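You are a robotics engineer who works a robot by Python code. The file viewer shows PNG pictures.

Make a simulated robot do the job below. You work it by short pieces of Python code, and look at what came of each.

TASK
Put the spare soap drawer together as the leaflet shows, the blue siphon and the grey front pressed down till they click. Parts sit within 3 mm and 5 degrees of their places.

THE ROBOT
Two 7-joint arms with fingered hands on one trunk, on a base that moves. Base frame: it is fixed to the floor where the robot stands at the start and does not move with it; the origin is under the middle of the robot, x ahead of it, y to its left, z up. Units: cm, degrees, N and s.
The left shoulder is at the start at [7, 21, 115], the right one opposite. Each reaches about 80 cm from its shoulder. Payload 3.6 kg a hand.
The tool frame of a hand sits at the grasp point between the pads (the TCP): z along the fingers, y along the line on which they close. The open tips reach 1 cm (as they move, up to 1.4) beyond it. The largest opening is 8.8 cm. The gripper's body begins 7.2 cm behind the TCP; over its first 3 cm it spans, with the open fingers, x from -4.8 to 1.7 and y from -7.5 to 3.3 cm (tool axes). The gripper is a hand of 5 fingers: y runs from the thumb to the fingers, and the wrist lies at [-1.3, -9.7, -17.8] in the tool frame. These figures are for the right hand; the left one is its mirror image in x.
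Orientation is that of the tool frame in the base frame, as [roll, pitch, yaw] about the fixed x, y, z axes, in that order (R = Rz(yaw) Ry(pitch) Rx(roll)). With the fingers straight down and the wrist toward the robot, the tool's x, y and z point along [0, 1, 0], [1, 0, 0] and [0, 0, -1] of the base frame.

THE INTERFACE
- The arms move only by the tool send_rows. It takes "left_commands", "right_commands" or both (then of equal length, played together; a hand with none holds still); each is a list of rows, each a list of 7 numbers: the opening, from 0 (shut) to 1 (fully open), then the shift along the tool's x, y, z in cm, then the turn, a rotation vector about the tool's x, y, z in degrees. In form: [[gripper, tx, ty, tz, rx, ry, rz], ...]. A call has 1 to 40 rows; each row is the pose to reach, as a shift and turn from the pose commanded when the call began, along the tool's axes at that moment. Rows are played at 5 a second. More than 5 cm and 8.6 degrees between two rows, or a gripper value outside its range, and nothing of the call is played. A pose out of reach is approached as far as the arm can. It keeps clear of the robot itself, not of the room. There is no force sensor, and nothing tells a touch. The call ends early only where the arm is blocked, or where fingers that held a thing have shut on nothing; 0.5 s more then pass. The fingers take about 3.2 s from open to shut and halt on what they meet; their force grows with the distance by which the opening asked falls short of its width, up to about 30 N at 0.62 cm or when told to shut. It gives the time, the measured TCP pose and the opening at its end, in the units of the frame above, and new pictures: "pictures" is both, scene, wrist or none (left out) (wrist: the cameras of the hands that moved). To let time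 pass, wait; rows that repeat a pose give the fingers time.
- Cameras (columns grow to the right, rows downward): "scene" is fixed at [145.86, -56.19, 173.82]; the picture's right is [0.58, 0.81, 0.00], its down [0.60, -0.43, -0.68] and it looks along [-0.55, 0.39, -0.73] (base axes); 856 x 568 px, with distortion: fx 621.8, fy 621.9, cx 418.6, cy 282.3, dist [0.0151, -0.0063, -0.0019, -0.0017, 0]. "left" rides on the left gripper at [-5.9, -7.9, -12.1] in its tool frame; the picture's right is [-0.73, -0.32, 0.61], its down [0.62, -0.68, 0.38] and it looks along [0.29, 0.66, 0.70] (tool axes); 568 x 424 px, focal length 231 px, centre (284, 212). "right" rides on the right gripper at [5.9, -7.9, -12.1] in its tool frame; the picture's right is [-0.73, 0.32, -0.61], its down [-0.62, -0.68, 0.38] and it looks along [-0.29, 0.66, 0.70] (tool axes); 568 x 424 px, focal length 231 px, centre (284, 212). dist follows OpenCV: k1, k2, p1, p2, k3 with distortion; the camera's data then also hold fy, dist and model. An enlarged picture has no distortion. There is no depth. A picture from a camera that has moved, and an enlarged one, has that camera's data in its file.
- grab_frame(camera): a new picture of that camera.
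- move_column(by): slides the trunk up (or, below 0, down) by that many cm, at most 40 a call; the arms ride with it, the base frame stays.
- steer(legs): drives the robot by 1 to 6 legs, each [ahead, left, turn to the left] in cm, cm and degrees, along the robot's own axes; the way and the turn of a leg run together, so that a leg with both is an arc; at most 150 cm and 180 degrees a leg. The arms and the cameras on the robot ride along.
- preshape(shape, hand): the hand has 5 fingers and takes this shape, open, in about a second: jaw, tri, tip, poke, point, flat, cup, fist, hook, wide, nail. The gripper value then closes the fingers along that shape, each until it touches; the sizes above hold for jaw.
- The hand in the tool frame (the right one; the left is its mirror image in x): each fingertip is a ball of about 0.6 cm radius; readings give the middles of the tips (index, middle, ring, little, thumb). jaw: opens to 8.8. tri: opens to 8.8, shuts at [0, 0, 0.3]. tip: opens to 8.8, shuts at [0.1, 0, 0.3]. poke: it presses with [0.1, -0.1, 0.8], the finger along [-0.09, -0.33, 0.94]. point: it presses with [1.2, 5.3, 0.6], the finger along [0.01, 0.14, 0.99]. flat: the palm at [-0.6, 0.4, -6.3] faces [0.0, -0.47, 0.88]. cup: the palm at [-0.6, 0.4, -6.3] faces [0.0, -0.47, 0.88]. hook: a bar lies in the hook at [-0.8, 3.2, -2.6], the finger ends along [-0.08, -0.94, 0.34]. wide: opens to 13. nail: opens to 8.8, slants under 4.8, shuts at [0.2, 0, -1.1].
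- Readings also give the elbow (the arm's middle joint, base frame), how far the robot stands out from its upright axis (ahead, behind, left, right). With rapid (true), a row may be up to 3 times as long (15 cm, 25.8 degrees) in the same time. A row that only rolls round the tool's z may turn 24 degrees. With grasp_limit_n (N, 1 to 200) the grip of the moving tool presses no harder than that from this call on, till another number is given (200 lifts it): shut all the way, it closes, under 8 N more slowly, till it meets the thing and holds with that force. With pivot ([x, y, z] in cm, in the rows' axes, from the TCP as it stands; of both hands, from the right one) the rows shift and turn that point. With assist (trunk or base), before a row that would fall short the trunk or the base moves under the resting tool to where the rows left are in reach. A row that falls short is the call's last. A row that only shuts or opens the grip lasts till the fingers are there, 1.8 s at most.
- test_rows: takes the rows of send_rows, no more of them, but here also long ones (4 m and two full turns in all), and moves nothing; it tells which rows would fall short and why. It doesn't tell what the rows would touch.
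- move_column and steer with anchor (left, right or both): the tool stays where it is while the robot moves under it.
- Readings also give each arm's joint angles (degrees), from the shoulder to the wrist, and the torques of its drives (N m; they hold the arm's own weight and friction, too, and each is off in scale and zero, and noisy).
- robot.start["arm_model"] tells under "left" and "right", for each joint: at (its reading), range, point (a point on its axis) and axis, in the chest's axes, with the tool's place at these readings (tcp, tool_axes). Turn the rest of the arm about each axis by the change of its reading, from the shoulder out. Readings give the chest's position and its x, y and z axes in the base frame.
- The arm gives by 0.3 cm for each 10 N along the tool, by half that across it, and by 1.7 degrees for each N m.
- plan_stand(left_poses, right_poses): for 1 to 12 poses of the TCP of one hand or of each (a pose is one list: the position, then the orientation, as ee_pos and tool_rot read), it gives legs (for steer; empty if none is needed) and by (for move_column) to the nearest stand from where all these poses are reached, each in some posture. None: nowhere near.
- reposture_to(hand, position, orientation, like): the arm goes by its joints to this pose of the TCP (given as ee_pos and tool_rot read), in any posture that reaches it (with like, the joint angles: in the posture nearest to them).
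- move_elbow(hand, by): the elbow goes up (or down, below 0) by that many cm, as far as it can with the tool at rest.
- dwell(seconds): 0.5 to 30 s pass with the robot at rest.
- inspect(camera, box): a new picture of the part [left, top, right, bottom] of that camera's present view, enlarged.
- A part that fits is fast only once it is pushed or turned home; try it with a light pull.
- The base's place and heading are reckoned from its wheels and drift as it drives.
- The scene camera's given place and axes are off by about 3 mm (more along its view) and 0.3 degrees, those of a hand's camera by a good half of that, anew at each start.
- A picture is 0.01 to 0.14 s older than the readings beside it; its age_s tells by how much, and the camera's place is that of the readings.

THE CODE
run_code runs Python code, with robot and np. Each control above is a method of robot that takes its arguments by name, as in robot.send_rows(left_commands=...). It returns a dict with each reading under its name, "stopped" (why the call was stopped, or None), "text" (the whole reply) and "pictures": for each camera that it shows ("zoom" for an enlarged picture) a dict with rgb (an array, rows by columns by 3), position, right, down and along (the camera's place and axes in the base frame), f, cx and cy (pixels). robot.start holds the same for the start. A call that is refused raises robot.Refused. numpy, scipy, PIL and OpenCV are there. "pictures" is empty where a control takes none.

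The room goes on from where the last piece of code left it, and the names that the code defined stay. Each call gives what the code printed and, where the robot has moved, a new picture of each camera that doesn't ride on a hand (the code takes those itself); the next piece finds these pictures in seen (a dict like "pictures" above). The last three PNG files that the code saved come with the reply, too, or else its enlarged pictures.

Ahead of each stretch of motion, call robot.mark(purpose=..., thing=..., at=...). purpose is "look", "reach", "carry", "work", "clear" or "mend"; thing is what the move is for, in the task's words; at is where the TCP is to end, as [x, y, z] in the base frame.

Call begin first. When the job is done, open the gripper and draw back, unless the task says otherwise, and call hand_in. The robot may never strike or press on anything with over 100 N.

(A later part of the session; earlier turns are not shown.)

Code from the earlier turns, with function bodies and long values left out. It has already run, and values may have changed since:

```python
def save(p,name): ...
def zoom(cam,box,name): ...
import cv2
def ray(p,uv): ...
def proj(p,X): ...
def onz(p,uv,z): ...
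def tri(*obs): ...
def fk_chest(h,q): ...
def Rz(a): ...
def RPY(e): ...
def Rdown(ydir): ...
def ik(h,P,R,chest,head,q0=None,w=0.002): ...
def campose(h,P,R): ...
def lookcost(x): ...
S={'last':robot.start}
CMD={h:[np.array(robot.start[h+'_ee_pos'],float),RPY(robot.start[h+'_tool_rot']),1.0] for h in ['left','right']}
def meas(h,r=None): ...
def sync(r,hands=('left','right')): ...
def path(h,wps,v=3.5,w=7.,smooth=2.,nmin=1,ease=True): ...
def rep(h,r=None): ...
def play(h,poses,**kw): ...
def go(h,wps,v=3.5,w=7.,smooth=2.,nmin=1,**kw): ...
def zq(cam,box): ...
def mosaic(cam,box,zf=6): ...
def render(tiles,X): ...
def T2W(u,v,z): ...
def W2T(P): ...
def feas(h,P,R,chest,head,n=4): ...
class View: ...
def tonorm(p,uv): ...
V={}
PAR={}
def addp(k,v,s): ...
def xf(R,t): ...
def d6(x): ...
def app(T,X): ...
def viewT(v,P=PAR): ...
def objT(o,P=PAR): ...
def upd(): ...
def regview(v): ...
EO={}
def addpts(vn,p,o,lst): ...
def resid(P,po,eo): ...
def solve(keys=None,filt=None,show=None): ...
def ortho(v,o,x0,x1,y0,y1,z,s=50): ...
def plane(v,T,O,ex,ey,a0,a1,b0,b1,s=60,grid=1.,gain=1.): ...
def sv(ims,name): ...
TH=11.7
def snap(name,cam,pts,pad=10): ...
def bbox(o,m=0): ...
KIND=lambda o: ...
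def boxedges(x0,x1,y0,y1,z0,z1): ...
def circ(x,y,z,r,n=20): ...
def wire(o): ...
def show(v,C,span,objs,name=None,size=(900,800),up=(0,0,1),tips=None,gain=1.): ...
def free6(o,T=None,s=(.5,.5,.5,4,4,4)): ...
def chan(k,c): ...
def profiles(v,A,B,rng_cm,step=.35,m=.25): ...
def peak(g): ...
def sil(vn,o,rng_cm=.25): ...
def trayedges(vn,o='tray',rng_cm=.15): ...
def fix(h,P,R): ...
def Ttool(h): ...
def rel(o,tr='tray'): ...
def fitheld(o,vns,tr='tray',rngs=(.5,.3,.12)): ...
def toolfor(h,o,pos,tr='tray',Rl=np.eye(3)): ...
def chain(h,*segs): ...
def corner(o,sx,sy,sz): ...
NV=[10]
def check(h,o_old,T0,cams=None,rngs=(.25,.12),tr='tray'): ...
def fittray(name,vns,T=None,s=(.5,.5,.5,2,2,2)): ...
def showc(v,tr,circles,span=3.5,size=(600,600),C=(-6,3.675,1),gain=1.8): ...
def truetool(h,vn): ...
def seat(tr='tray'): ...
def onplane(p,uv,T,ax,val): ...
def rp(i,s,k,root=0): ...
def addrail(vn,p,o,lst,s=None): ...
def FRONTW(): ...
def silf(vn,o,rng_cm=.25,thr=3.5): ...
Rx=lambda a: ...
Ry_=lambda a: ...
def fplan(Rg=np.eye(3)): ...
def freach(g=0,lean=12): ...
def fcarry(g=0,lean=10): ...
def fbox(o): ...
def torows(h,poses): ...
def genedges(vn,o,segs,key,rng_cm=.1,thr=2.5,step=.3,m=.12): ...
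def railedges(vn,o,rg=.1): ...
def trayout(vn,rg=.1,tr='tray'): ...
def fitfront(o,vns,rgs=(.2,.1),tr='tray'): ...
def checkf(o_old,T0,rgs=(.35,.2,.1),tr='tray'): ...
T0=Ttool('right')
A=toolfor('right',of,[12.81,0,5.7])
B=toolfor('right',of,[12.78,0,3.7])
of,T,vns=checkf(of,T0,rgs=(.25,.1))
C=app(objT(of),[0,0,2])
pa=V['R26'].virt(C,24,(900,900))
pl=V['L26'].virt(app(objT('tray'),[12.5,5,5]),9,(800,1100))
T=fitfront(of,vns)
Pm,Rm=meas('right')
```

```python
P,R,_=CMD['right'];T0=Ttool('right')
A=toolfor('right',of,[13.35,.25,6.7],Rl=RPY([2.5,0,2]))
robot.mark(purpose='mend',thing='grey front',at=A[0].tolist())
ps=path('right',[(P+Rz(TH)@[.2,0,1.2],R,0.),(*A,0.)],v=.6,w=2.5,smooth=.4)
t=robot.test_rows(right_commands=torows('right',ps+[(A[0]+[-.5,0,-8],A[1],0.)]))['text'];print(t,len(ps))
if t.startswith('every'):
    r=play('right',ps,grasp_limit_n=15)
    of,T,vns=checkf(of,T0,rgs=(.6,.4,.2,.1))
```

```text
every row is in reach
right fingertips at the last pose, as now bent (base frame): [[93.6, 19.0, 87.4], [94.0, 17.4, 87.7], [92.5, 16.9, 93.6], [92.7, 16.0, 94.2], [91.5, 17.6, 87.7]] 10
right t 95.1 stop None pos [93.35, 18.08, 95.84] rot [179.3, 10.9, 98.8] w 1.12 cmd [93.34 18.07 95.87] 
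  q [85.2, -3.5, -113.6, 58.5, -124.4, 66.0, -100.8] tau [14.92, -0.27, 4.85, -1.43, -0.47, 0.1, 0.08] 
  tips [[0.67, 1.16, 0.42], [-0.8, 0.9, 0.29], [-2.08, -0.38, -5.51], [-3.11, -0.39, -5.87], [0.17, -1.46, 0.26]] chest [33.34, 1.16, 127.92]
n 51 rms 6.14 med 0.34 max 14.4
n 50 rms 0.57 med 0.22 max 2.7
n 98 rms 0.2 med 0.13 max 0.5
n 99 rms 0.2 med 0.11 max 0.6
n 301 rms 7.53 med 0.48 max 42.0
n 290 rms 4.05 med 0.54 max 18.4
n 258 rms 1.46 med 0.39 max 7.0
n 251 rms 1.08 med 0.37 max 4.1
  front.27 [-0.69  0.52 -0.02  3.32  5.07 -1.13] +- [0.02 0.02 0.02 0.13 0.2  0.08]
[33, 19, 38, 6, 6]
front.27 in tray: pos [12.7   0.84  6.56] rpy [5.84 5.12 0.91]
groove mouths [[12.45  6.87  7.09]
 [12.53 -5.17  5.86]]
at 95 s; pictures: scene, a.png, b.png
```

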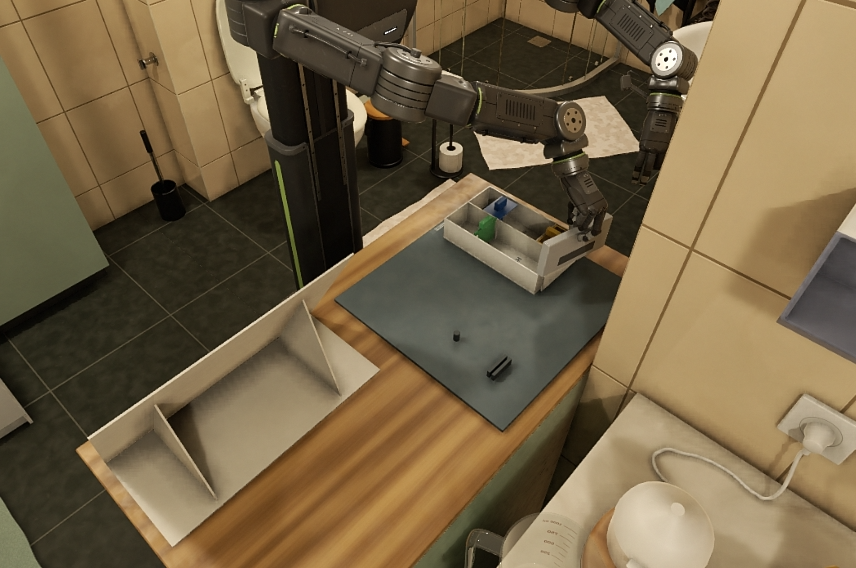

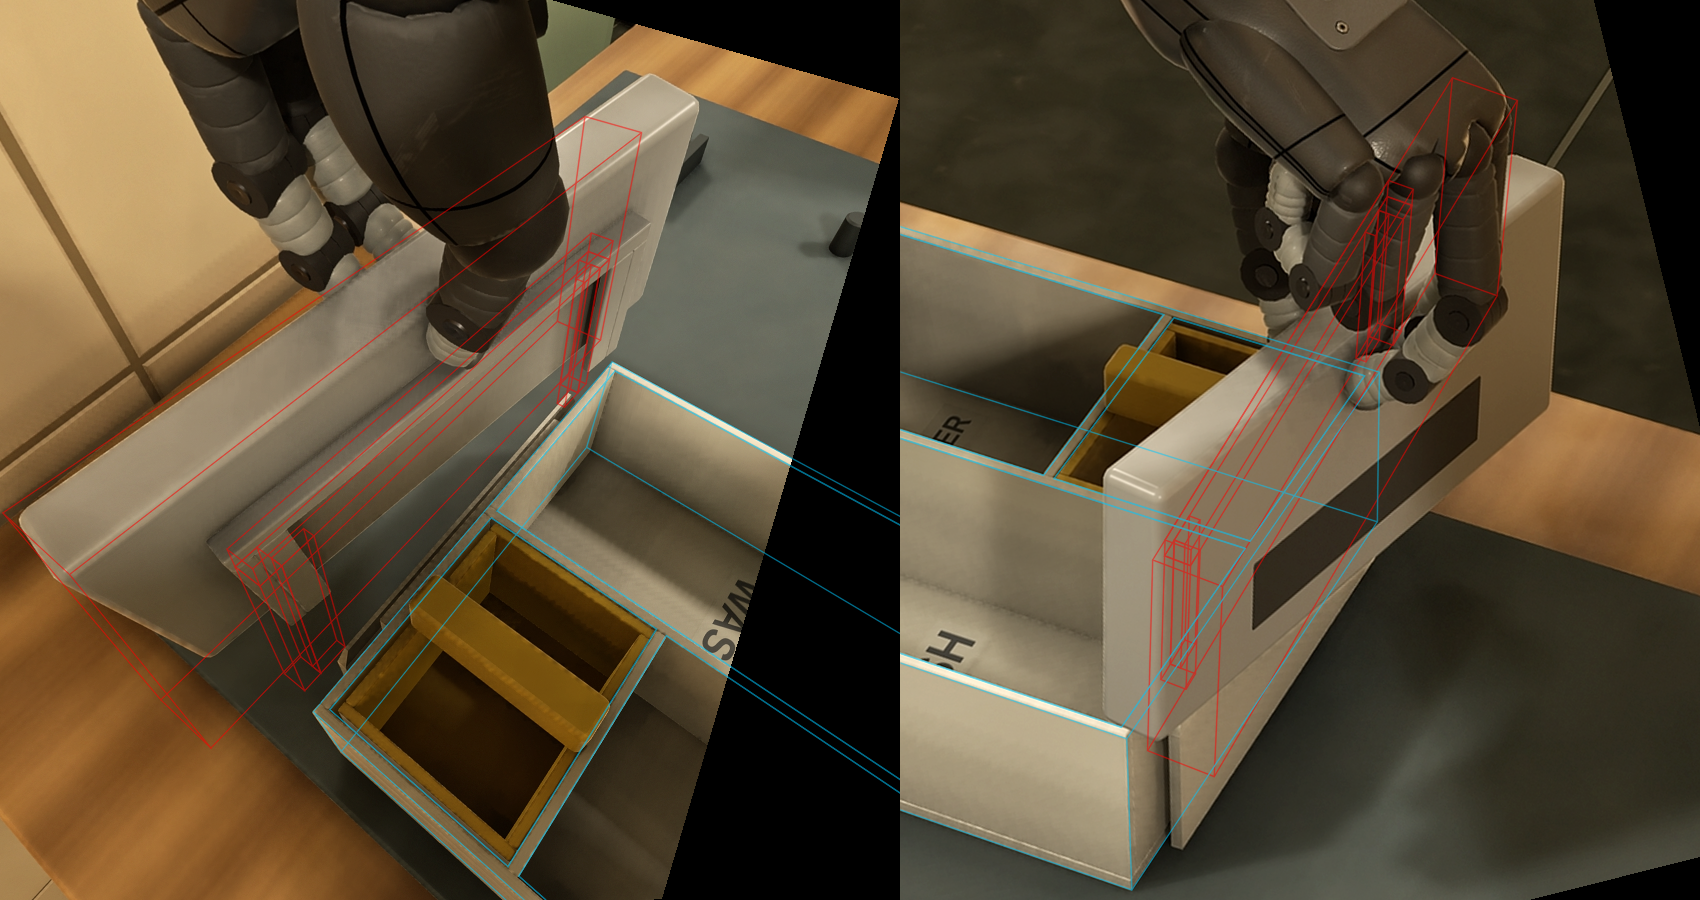

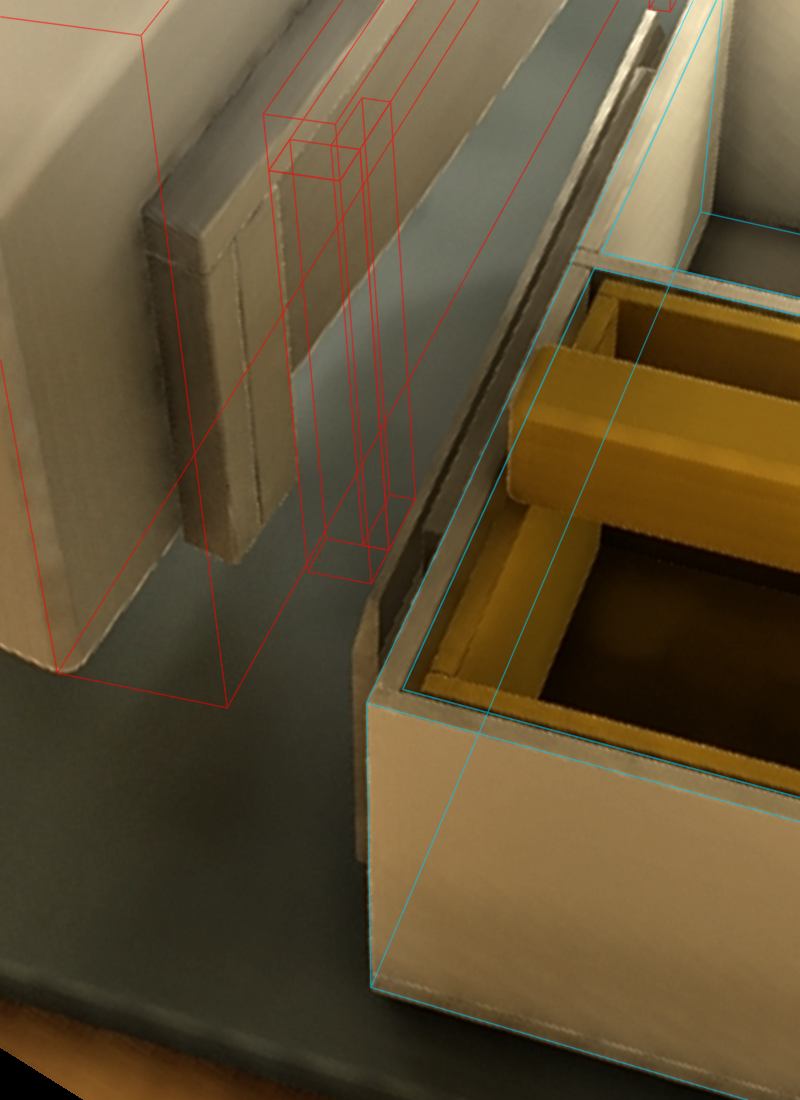

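```python
def fsegs(cl,hand):
    t,w,h=PAR['d_front'];r=PAR['r_front'][0];Lh=np.array([[r,-w/2+r,r],[t-r,w/2-r,h-r]]);out=[]
    for ax in range(3):
        i,j=[a for a in range(3) if a!=ax]
        for si in(0,1):
            for sj in(0,1):
                d=np.array([Lh[si,i]-cl[i],Lh[sj,j]-cl[j]]);n=np.array([-d[1],d[0]])/np.linalg.norm(d)
                if n[0]*(2*si-1)<0:n=-n
                if n[1]*(2*sj-1)<0: continue
                E=Lh.copy();E[:,i]=Lh[si,i]+n[0]*r;E[:,j]=Lh[sj,j]+n[1]*r;out.append(E)
    if hand:
        d,yo,yi,ys,zb,zr,tl,z0=PAR['rail']
        out+=[[[-d,s*yi,z0],[-d,s*yo,z0]] for s in(1,-1)]+[[[-d,yi,z0],[-d,yi,zb]],[[0,-yo,zr],[0,yo,zr]]]
    return np.array(out)
def coarse(o,vns):
    T=objT(o);C=app(T,[0,0,4]);D=[]
    for vn in vns:
        p=V[vn].virt(C,28,(700,700));g=cv2.GaussianBlur(p['rgb'],(0,0),1.);e=cv2.Canny(g,15,40)
        dt=cv2.distanceTransform(255-e,cv2.DIST_L2,3);sg=fsegs(app(np.linalg.inv(T),V[vn].P),vn[0]!='S')
        X=np.concatenate([np.linspace(a,b,int(np.linalg.norm(b-a)*2)+3) for a,b in sg]);D.append((p,dt,X))
    G_=xf(np.eye(3),[.9,0,6.3])
    def TT(x): return T@G_@d6(x)@np.linalg.inv(G_)
    def cost(x):
        c=0;M=TT(x)
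        for p,dt,X in D:
            uv=np.clip(proj(p,app(M,X)),0,699).round().astype(int);c+=np.minimum(dt[uv[:,1],uv[:,0]],8).mean()
        return c
    from scipy.optimize import differential_evolution
    s=differential_evolution(cost,[(-.6,.6)]*3+[(-12,12),(-8,8),(-18,18)],popsize=20,maxiter=120,seed=0,tol=1e-4,polish=False)
    print('coarse',s.x,round(s.fun,2));free6(o,TT(s.x),[.4,.4,.4,3,3,3])
def drawf(o,vns,tr='tray'):
    C=app(objT(o),[0,0,2])
    sv([show(V[vns[0]],C,24,[o,tr],size=(800,800),gain=1.3)['ov'],show(V[vns[1]],C,17,[o,tr],size=(600,800),gain=1.2)['ov'],show(V[vns[2]],app(objT('tray'),[12.5,5,6]),8,[o,tr],size=(450,800),gain=1.4)['ov']],'a.png')
def checkf(o_old,T0,tr='tray'):
    NV[0]+=1;n=NV[0];o='front.%d'%n
    free6(o,Ttool('right')@np.linalg.inv(T0)@objT(o_old),[.4,.4,.4,3,3,3]);pts=np.r_[fbox(o),bbox('tray',1)];vns=['R%d'%n,'S%d'%n,'L%d'%n]
    for vn,c in zip(vns,['right','scene','left']):
        snap(vn,c,pts,20)
        if c!='scene':
            addp('v_'+vn,PAR['v_'+vn[0]+'24'],[.12]*6);upd()
            for rg in(.2,.1):
                trayedges(vn,tr,rg);trayout(vn,rg,tr);solve(keys=['v_'+vn],filt=lambda e:e[0]==vn,show=[''])
    coarse(o,vns);T=fitfront(o,vns,(.15,.1),tr);drawf(o,vns,tr)
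    return o,T,vns
PAR[of][:]=0;coarse(of,vns);T=fitfront(of,vns,(.15,.1));drawf(of,vns)
```

```text
coarse [ -0.07   0.2   -0.15  -9.15  -2.25 -11.41] 3.82
n 347 rms 0.62 med 0.26 max 3.6
n 349 rms 0.66 med 0.26 max 3.1
  front.27 [-0.01  0.02  0.03  0.05 -0.07  0.14] +- [0.01 0.01 0.01 0.08 0.1  0.05]
[57, 48, 49, 24, 22]
front.27 in tray: pos [13.51 -0.27  6.43] rpy [-6.32 -2.7  -9.52]
groove mouths [[14.34  5.67  5.66]
 [12.29 -6.18  6.99]]
at 95 s; pictures: a.png
```

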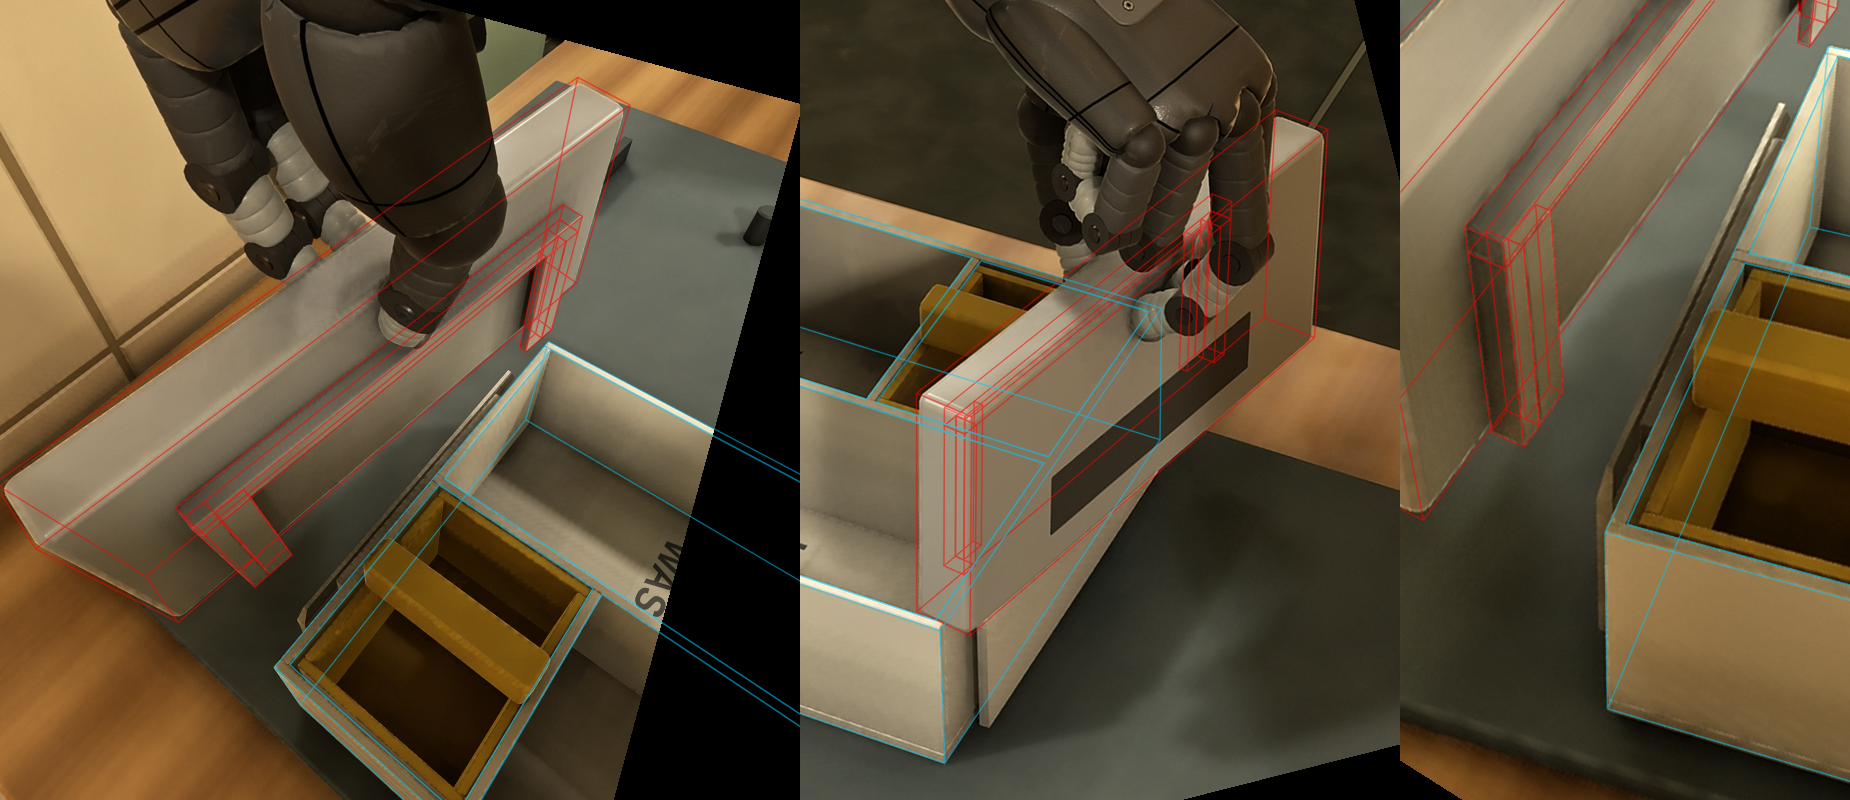

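```python
T0=Ttool('right');A=toolfor('right',of,[13.3,0,6.2])
r=play('right',path('right',[(*A,0.)],nmin=6))
of,T,vns=checkf(of,T0)
```

```text
right t 96.6 stop None pos [93.44, 17.72, 95.63] rot [-178.8, 4.3, 108.8] w 1.14 cmd [93.44 17.72 95.62] 
  q [83.8, 4.5, -108.8, 65.3, -125.9, 57.1, -108.2] tau [15.5, 0.26, 5.48, -0.28, -0.23, -0.2, 0.02] 
  tips [[0.71, 0.98, 0.39], [-0.79, 1.02, 0.19], [-2.08, -0.38, -5.51], [-3.11, -0.39, -5.87], [-0.17, -1.46, 0.17]] chest [33.35, 1.11, 127.95]
n 43 rms 0.16 med 0.09 max 0.4
n 43 rms 0.16 med 0.09 max 0.5
n 99 rms 0.19 med 0.13 max 0.6
n 96 rms 0.19 med 0.11 max 0.5
coarse [ 0.01 -0.13 -0.02 -0.06  2.09  6.65] 3.89
n 304 rms 0.7 med 0.18 max 4.3
n 310 rms 0.71 med 0.2 max 3.8
  front.28 [-0.02  0.02  0.05  0.14 -0.39  0.02] +- [0.01 0.01 0.01 0.11 0.1  0.05]
[47, 32, 44, 22, 26]
front.28 in tray: pos [13.07 -0.26  6.3 ] rpy [0.21 1.63 6.75]
groove mouths [[12.16  5.72  6.22]
 [13.58 -6.29  6.18]]
at 97 s; pictures: scene, a.png
```

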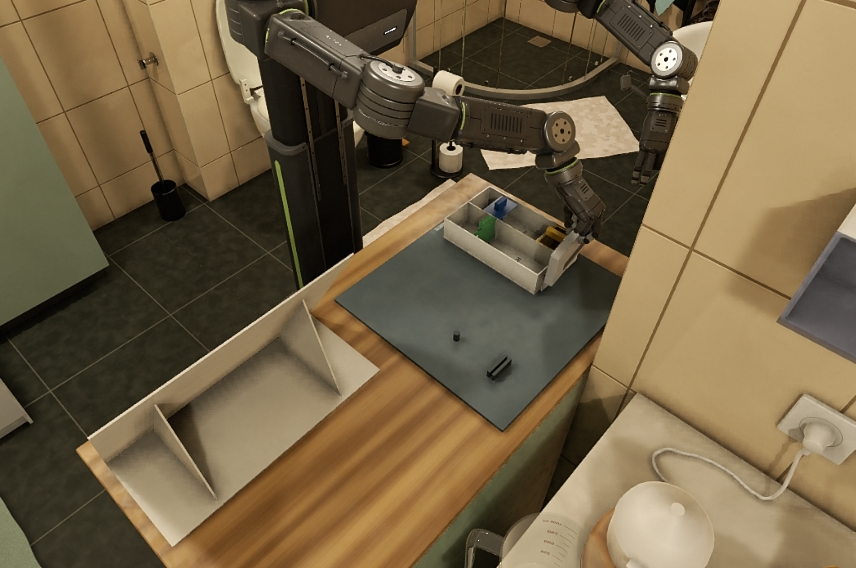

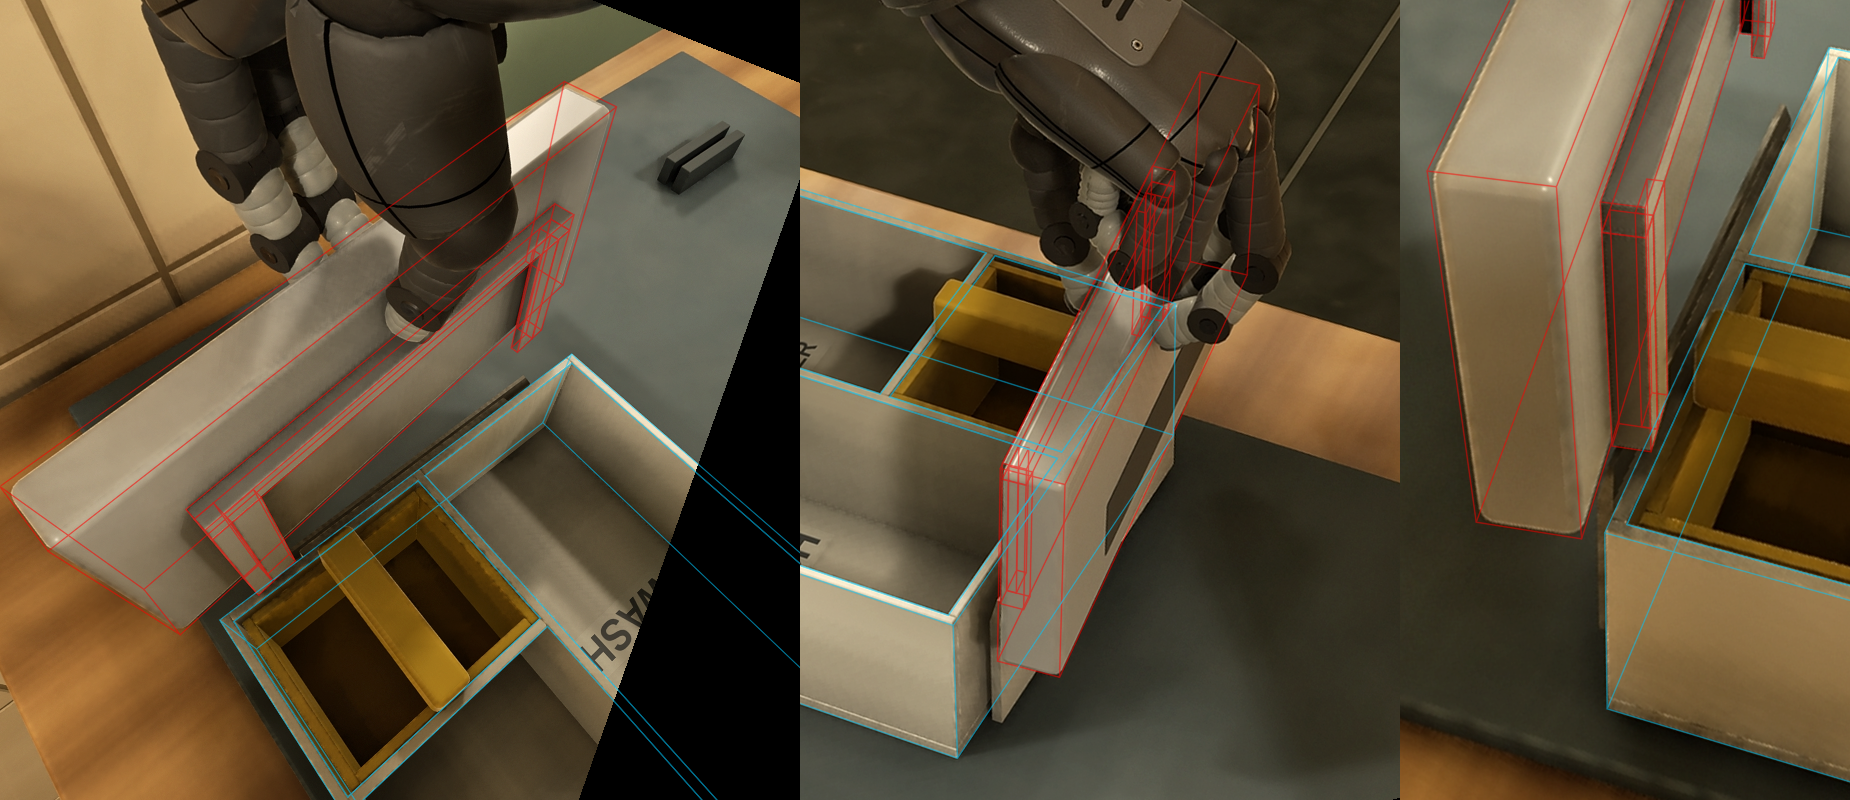

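```python
def quick():
    return np.asarray(robot.grab_frame(camera='right')['pictures']['right']['rgb']).astype(np.float32)
ims=[quick()]
for i in range(3):
    r=robot.dwell(seconds=.5);S['last']=r;f=r['right_fingertips'];print(r['t'],r['right_gripper_width'],f[0],f[1],f[4]);ims.append(quick())
sv([np.clip(128+(ims[i+1]-ims[i])*3,0,255).astype(np.uint8)[150:,130:430] for i in range(3)],'b.png')
T0=Ttool('right');of,T,vns=checkf(of,T0)
```

```text
97.1 1.14 [0.71, 0.98, 0.39] [-0.79, 1.02, 0.19] [-0.17, -1.46, 0.17]
97.6 1.14 [0.71, 0.98, 0.39] [-0.79, 1.02, 0.19] [-0.17, -1.46, 0.17]
98.1 1.14 [0.71, 0.98, 0.39] [-0.79, 1.02, 0.19] [-0.17, -1.46, 0.17]
n 43 rms 0.14 med 0.09 max 0.3
n 43 rms 0.16 med 0.08 max 0.4
n 100 rms 0.2 med 0.13 max 0.6
n 99 rms 0.19 med 0.1 max 0.6
coarse [ 0.06 -0.03 -0.09 -0.16  0.54  0.13] 3.84
n 312 rms 0.81 med 0.19 max 6.4
n 316 rms 0.76 med 0.2 max 4.1
  front.29 [ 0.    0.01  0.03  0.25 -0.47  0.01] +- [0.01 0.01 0.01 0.11 0.1  0.05]
[48, 29, 48, 23, 26]
front.29 in tray: pos [13.08 -0.3   6.25] rpy [0.31 1.69 6.89]
groove mouths [[12.15  5.69  6.19]
 [13.6  -6.33  6.12]]
at 98 s; pictures: scene, b.png, a.png
```

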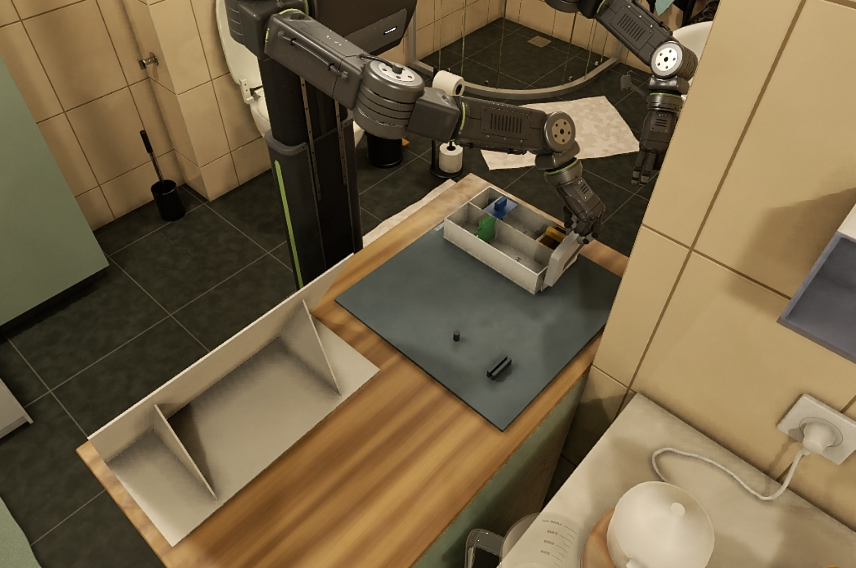

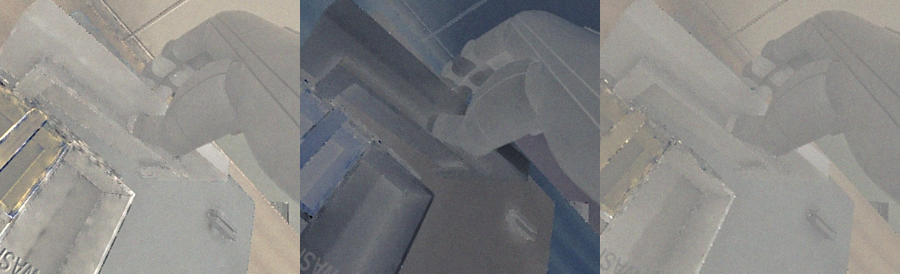

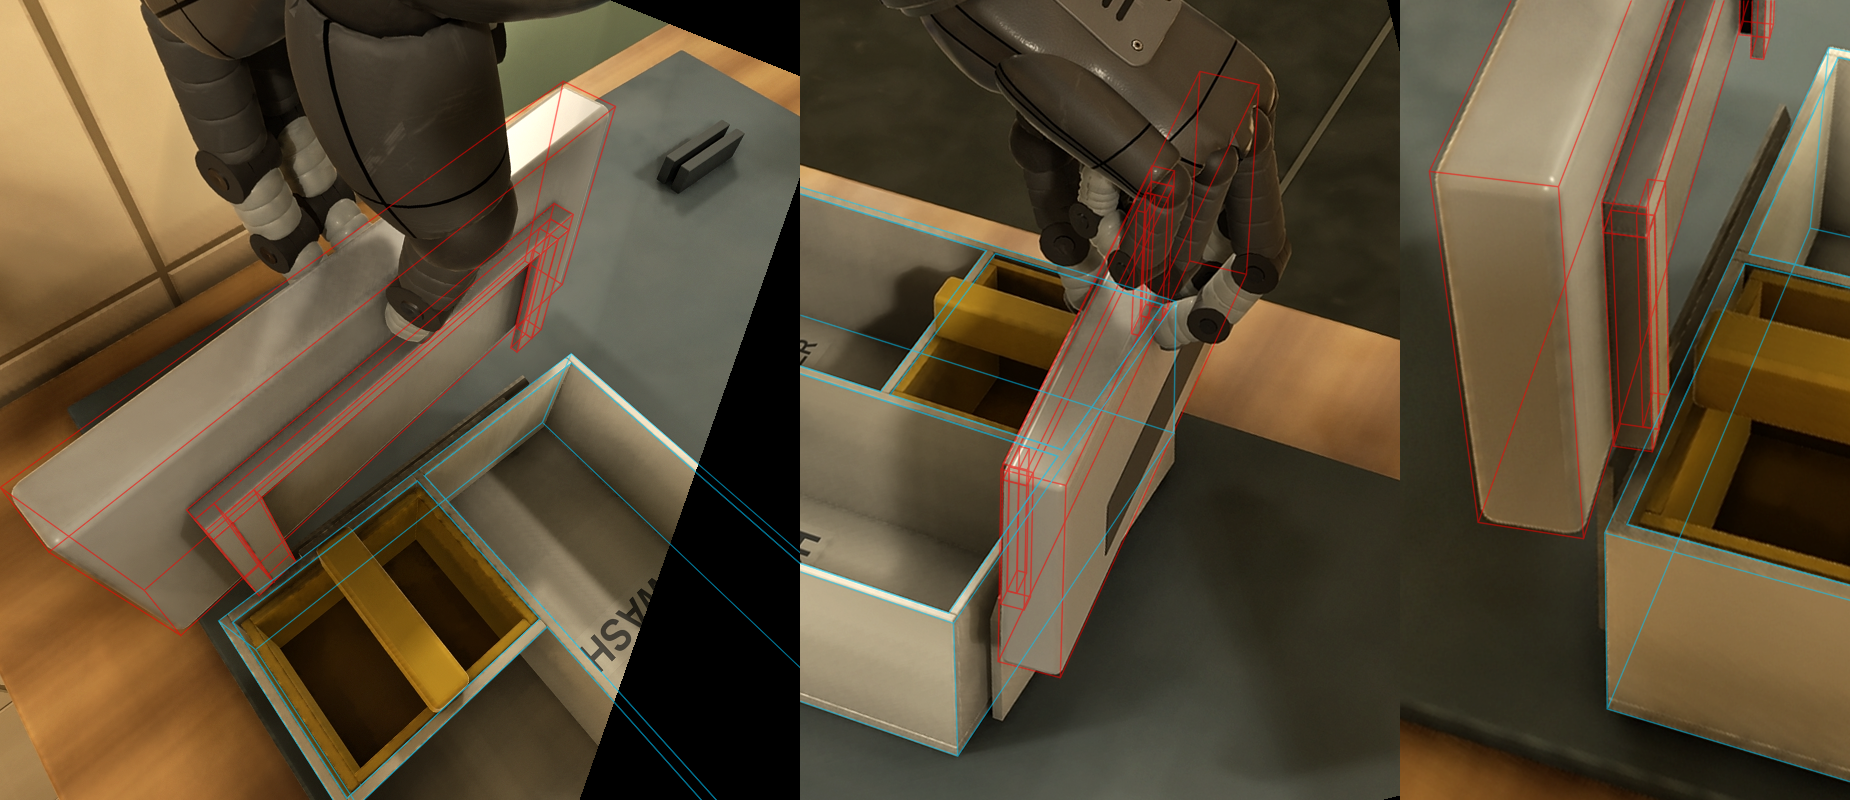

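```python
T0=Ttool('right');A=toolfor('right',of,[13.1,0,5.9])
r=play('right',path('right',[(*A,0.)],nmin=7))
of,T,vns=checkf(of,T0)
def good(T,tolz=.12,toly=.15):
    m=app(T,[[-.68,6.05,-.11],[-.68,-6.05,-.11]]);return m[:,0].min()>12.2 and abs(m[0,2]-m[1,2])<2*tolz and abs(T[1,3])<toly
if good(T):
    T0=Ttool('right');A=toolfor('right',of,[13.05,0,5.26])
    r=play('right',path('right',[(*A,0.)],nmin=3))
    of,T,vns=checkf(of,T0)
```

```text
right t 100.0 stop None pos [93.16, 17.87, 95.17] rot [179.4, 4.6, 101.8] w 1.12 cmd [93.24 17.88 95.31] 
  q [83.2, 2.5, -109.5, 64.6, -128.8, 61.6, -99.7] tau [14.97, -0.51, 5.56, -0.66, -0.31, -0.02, 0.08] 
  tips [[0.71, 0.98, 0.39], [-0.79, 1.02, 0.19], [-2.08, -0.38, -5.51], [-3.11, -0.39, -5.87], [-0.06, -1.51, 0.19]] chest [33.34, 1.12, 127.95]
n 43 rms 0.16 med 0.1 max 0.4
n 43 rms 0.15 med 0.09 max 0.4
n 94 rms 0.17 med 0.12 max 0.5
n 91 rms 0.16 med 0.09 max 0.5
coarse [ 0.09 -0.03  0.07 -0.47 -0.55 -0.72] 3.13
n 328 rms 0.55 med 0.15 max 4.6
n 326 rms 0.5 med 0.15 max 3.8
  front.30 [ 0.01  0.01  0.    0.2  -0.3   0.08] +- [0.01 0.01 0.01 0.09 0.09 0.04]
[53, 41, 49, 24, 25]
front.30 in tray: pos [13.2  -0.02  5.86] rpy [-0.27 -0.95 -0.62]
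groove mouths [[13.06  6.04  5.73]
 [12.93 -6.06  5.79]]
right t 101.0 stop None pos [93.14, 17.8, 94.63] rot [-179.4, 4.4, 102.6] w 1.12 cmd [93.2  17.87 94.69] 
  q [82.5, 2.5, -109.3, 63.5, -127.7, 60.3, -101.7] tau [14.83, 0.07, 5.68, -0.67, -0.33, -0.16, 0.02] 
  tips [[0.71, 0.98, 0.39], [-0.79, 1.02, 0.19], [-2.08, -0.38, -5.51], [-3.11, -0.39, -5.87], [-0.06, -1.51, 0.19]] chest [33.34, 1.14, 127.95]
n 44 rms 0.18 med 0.13 max 0.4
n 43 rms 0.17 med 0.08 max 0.5
n 100 rms 0.19 med 0.13 max 0.5
n 102 rms 0.28 med 0.11 max 2.0
coarse [ 0.    0.04 -0.08  0.29 -0.19  0.12] 3.23
n 329 rms 0.62 med 0.18 max 4.0
n 329 rms 0.59 med 0.17 max 4.0
  front.31 [-0.02 -0.02  0.02 -0.25  0.15  0.07] +- [0.01 0.01 0.01 0.1  0.1  0.05]
[53, 36, 48, 21, 26]
front.31 in tray: pos [13.03 -0.02  5.28] rpy [-0.04  0.21  0.28]
groove mouths [[12.8   6.03  5.17]
 [12.86 -6.07  5.18]]
at 101 s; pictures: scene, a.png
```

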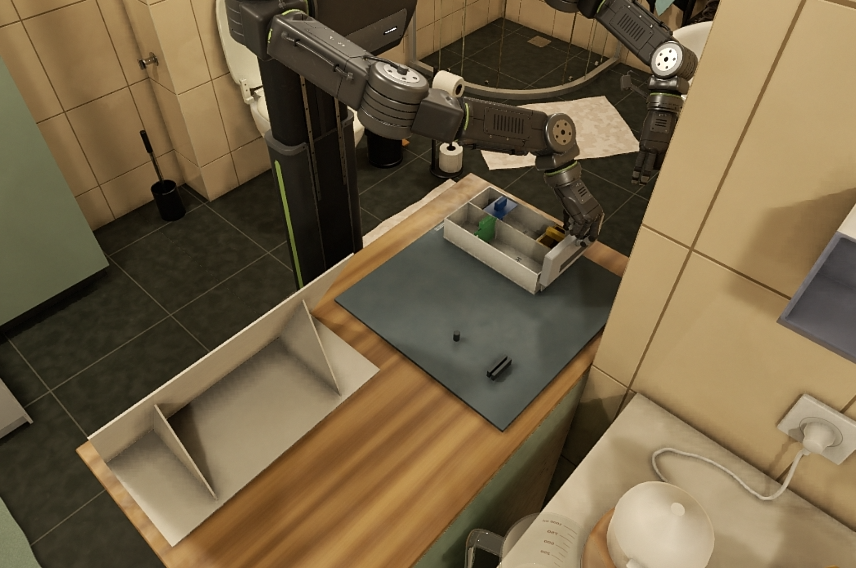

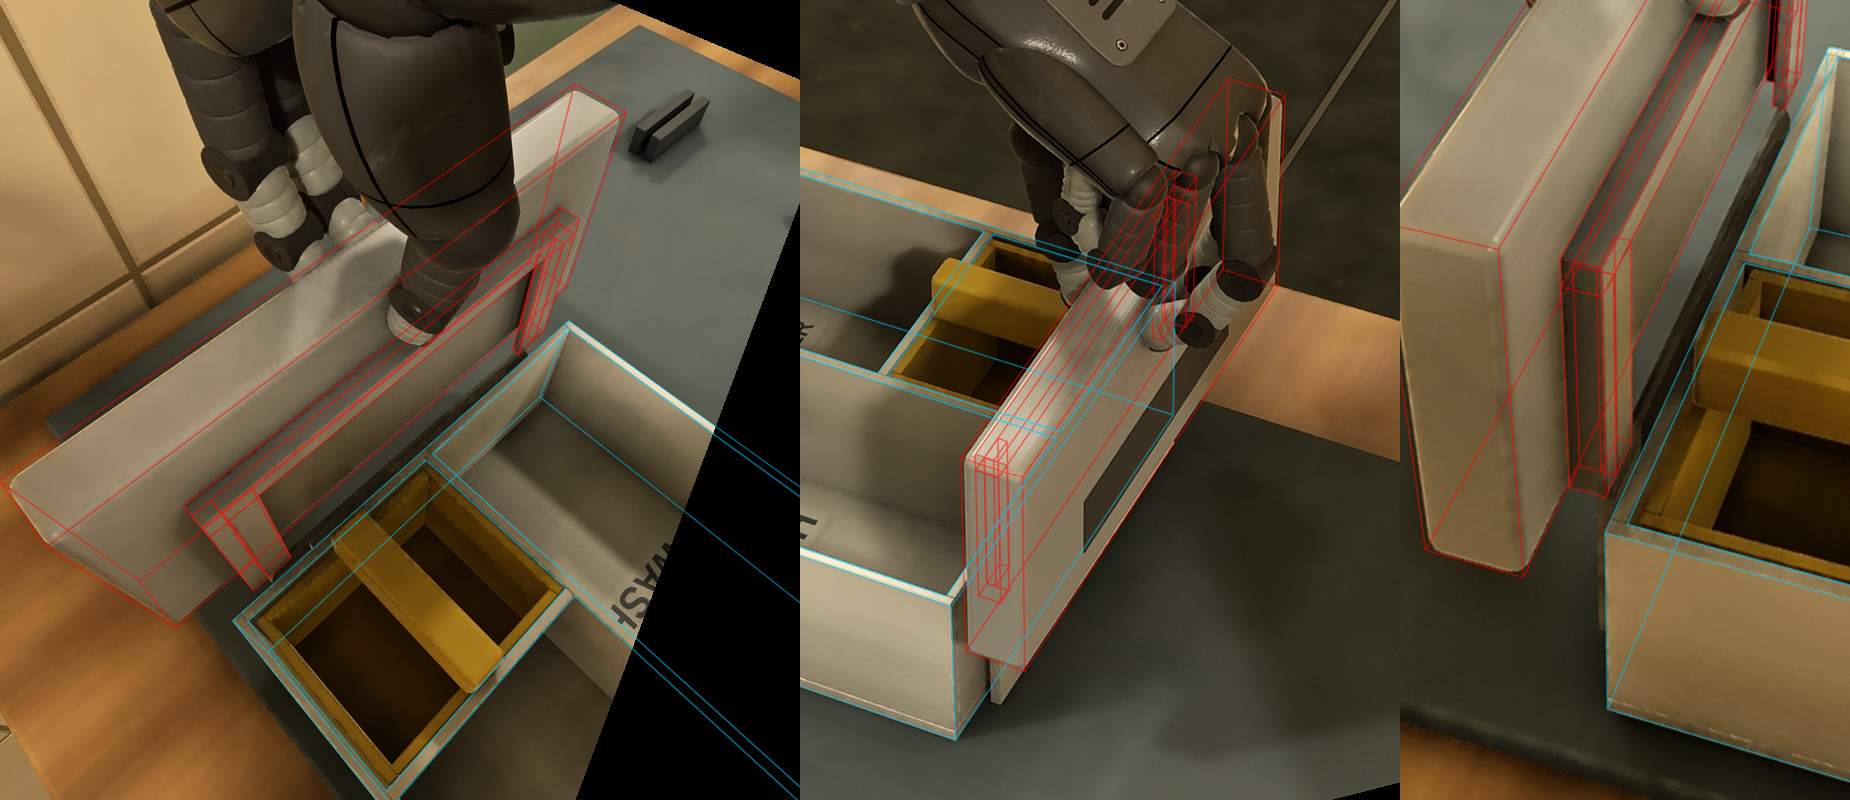

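```python
T0=Ttool('right');A=toolfor('right',of,[12.71,0,5.22]);B=toolfor('right',of,[12.72,0,4.55])
robot.mark(purpose='carry',thing='grey front',at=(B[0]-[0,0,4.4]).tolist())
r=play('right',chain('right',([(*A,0.)],dict(nmin=2)),([(*B,0.)],dict(nmin=4))))
of,T,vns=checkf(of,T0)
```

```text
right t 102.6 stop None pos [92.95, 17.72, 94.04] rot [-179.6, 4.1, 102.1] w 1.12 cmd [92.87 17.81 93.97] 
  q [81.9, 2.5, -109.8, 63.8, -128.8, 60.1, -100.0] tau [14.64, -0.73, 5.33, -0.97, -0.32, -0.09, 0.02] 
  tips [[0.71, 0.98, 0.39], [-0.79, 1.02, 0.19], [-2.08, -0.38, -5.51], [-3.11, -0.39, -5.87], [-0.06, -1.51, 0.19]] chest [33.34, 1.13, 127.95]
n 40 rms 6.04 med 0.16 max 19.5
n 44 rms 0.24 med 0.1 max 0.8
n 88 rms 0.19 med 0.13 max 0.7
n 82 rms 0.18 med 0.1 max 0.7
coarse [-0.09  0.07 -0.08  0.06 -0.25  0.09] 3.54
n 304 rms 0.63 med 0.17 max 3.9
n 303 rms 0.69 med 0.2 max 4.0
  front.32 [-0.04 -0.   -0.01 -0.11  0.26 -0.03] +- [0.01 0.01 0.01 0.1  0.11 0.05]
[51, 36, 47, 22, 21]
front.32 in tray: pos [12.75  0.06  4.58] rpy [ 0.22  0.02 -0.15]
groove mouths [[12.57  6.11  4.51]
 [12.54 -5.99  4.46]]
at 103 s; pictures: scene, a.png
```

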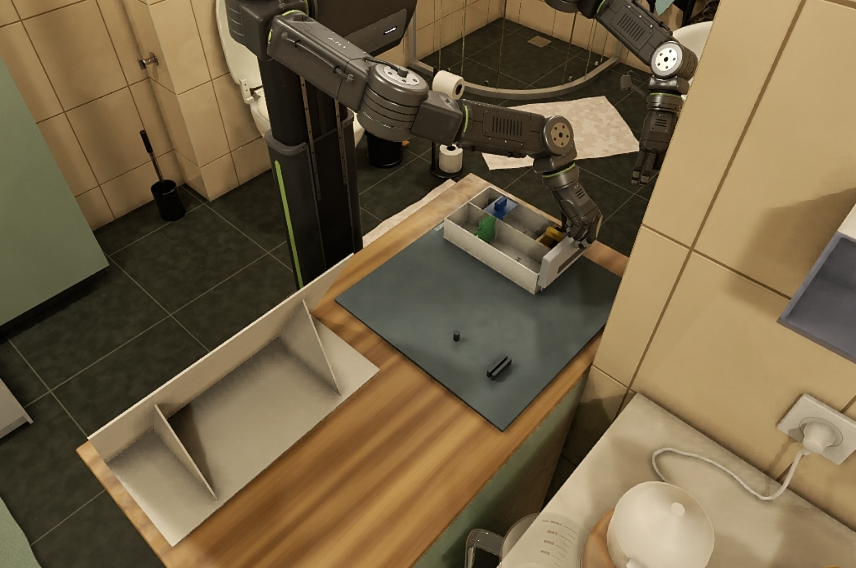

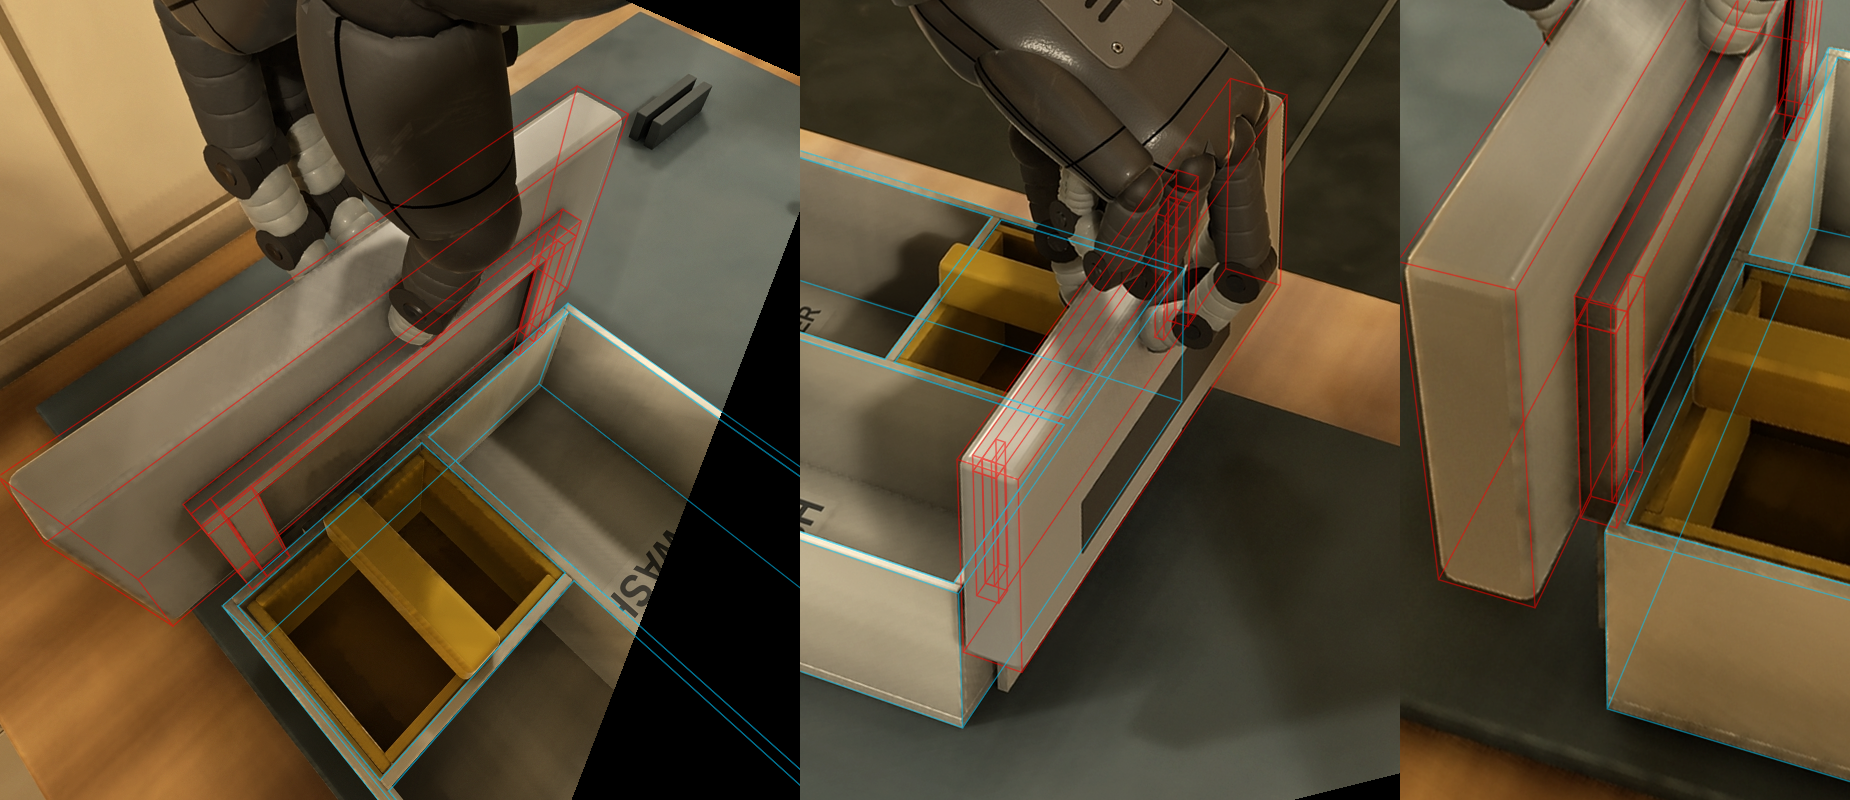

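```python
T0=Ttool('right');A=toolfor('right',of,[12.76,0.01,4.2]);B=toolfor('right',of,[12.77,0.01,1.0])
r=play('right',chain('right',([(*A,0.)],dict(nmin=1)),([(*B,0.)],dict(v=.42,ease=False))))
def railedges(vn,o,rg=.1):
    d,yo,yi,ys,zb,zr,tl,z0=PAR['rail']
    return genedges(vn,o,[[[0,yo,zr],[-d,yo,zr]]] if vn[0]=='R' else [[[0,yo,1],[0,yo,zr]]],'rail',rg)
of,T,vns=checkf(of,T0)
```

```text
right t 104.7 stop None pos [92.93, 17.78, 90.46] rot [-179.9, 4.4, 102.1] w 1.12 cmd [92.89 17.79 90.38] 
  q [78.0, 0.4, -111.6, 58.9, -131.3, 57.0, -99.1] tau [14.56, -0.96, 4.89, -0.59, -0.4, -0.08, 0.09] 
  tips [[0.71, 0.98, 0.39], [-0.79, 1.02, 0.19], [-2.08, -0.38, -5.51], [-3.11, -0.39, -5.87], [-0.06, -1.51, 0.19]] chest [33.34, 1.14, 127.95]
n 40 rms 1.3 med 0.09 max 8.2
n 40 rms 0.16 med 0.06 max 0.5
n 94 rms 0.48 med 0.16 max 2.0
n 91 rms 0.5 med 0.16 max 2.0
coarse [-0.04 -0.13  0.07  0.12 -0.52  0.24] 5.78
n 276 rms 0.77 med 0.18 max 4.0
n 275 rms 0.72 med 0.19 max 3.9
  front.33 [-0.06 -0.01 -0.01 -0.09  0.44  0.02] +- [0.01 0.01 0.01 0.11 0.15 0.05]
[49, 38, 42, 2, 13]
front.33 in tray: pos [12.74 -0.05  1.05] rpy [-0.05 -0.36  0.13]
groove mouths [[12.53  6.    0.95]
 [12.56 -6.1   0.96]]
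at 105 s; pictures: scene, a.png
```

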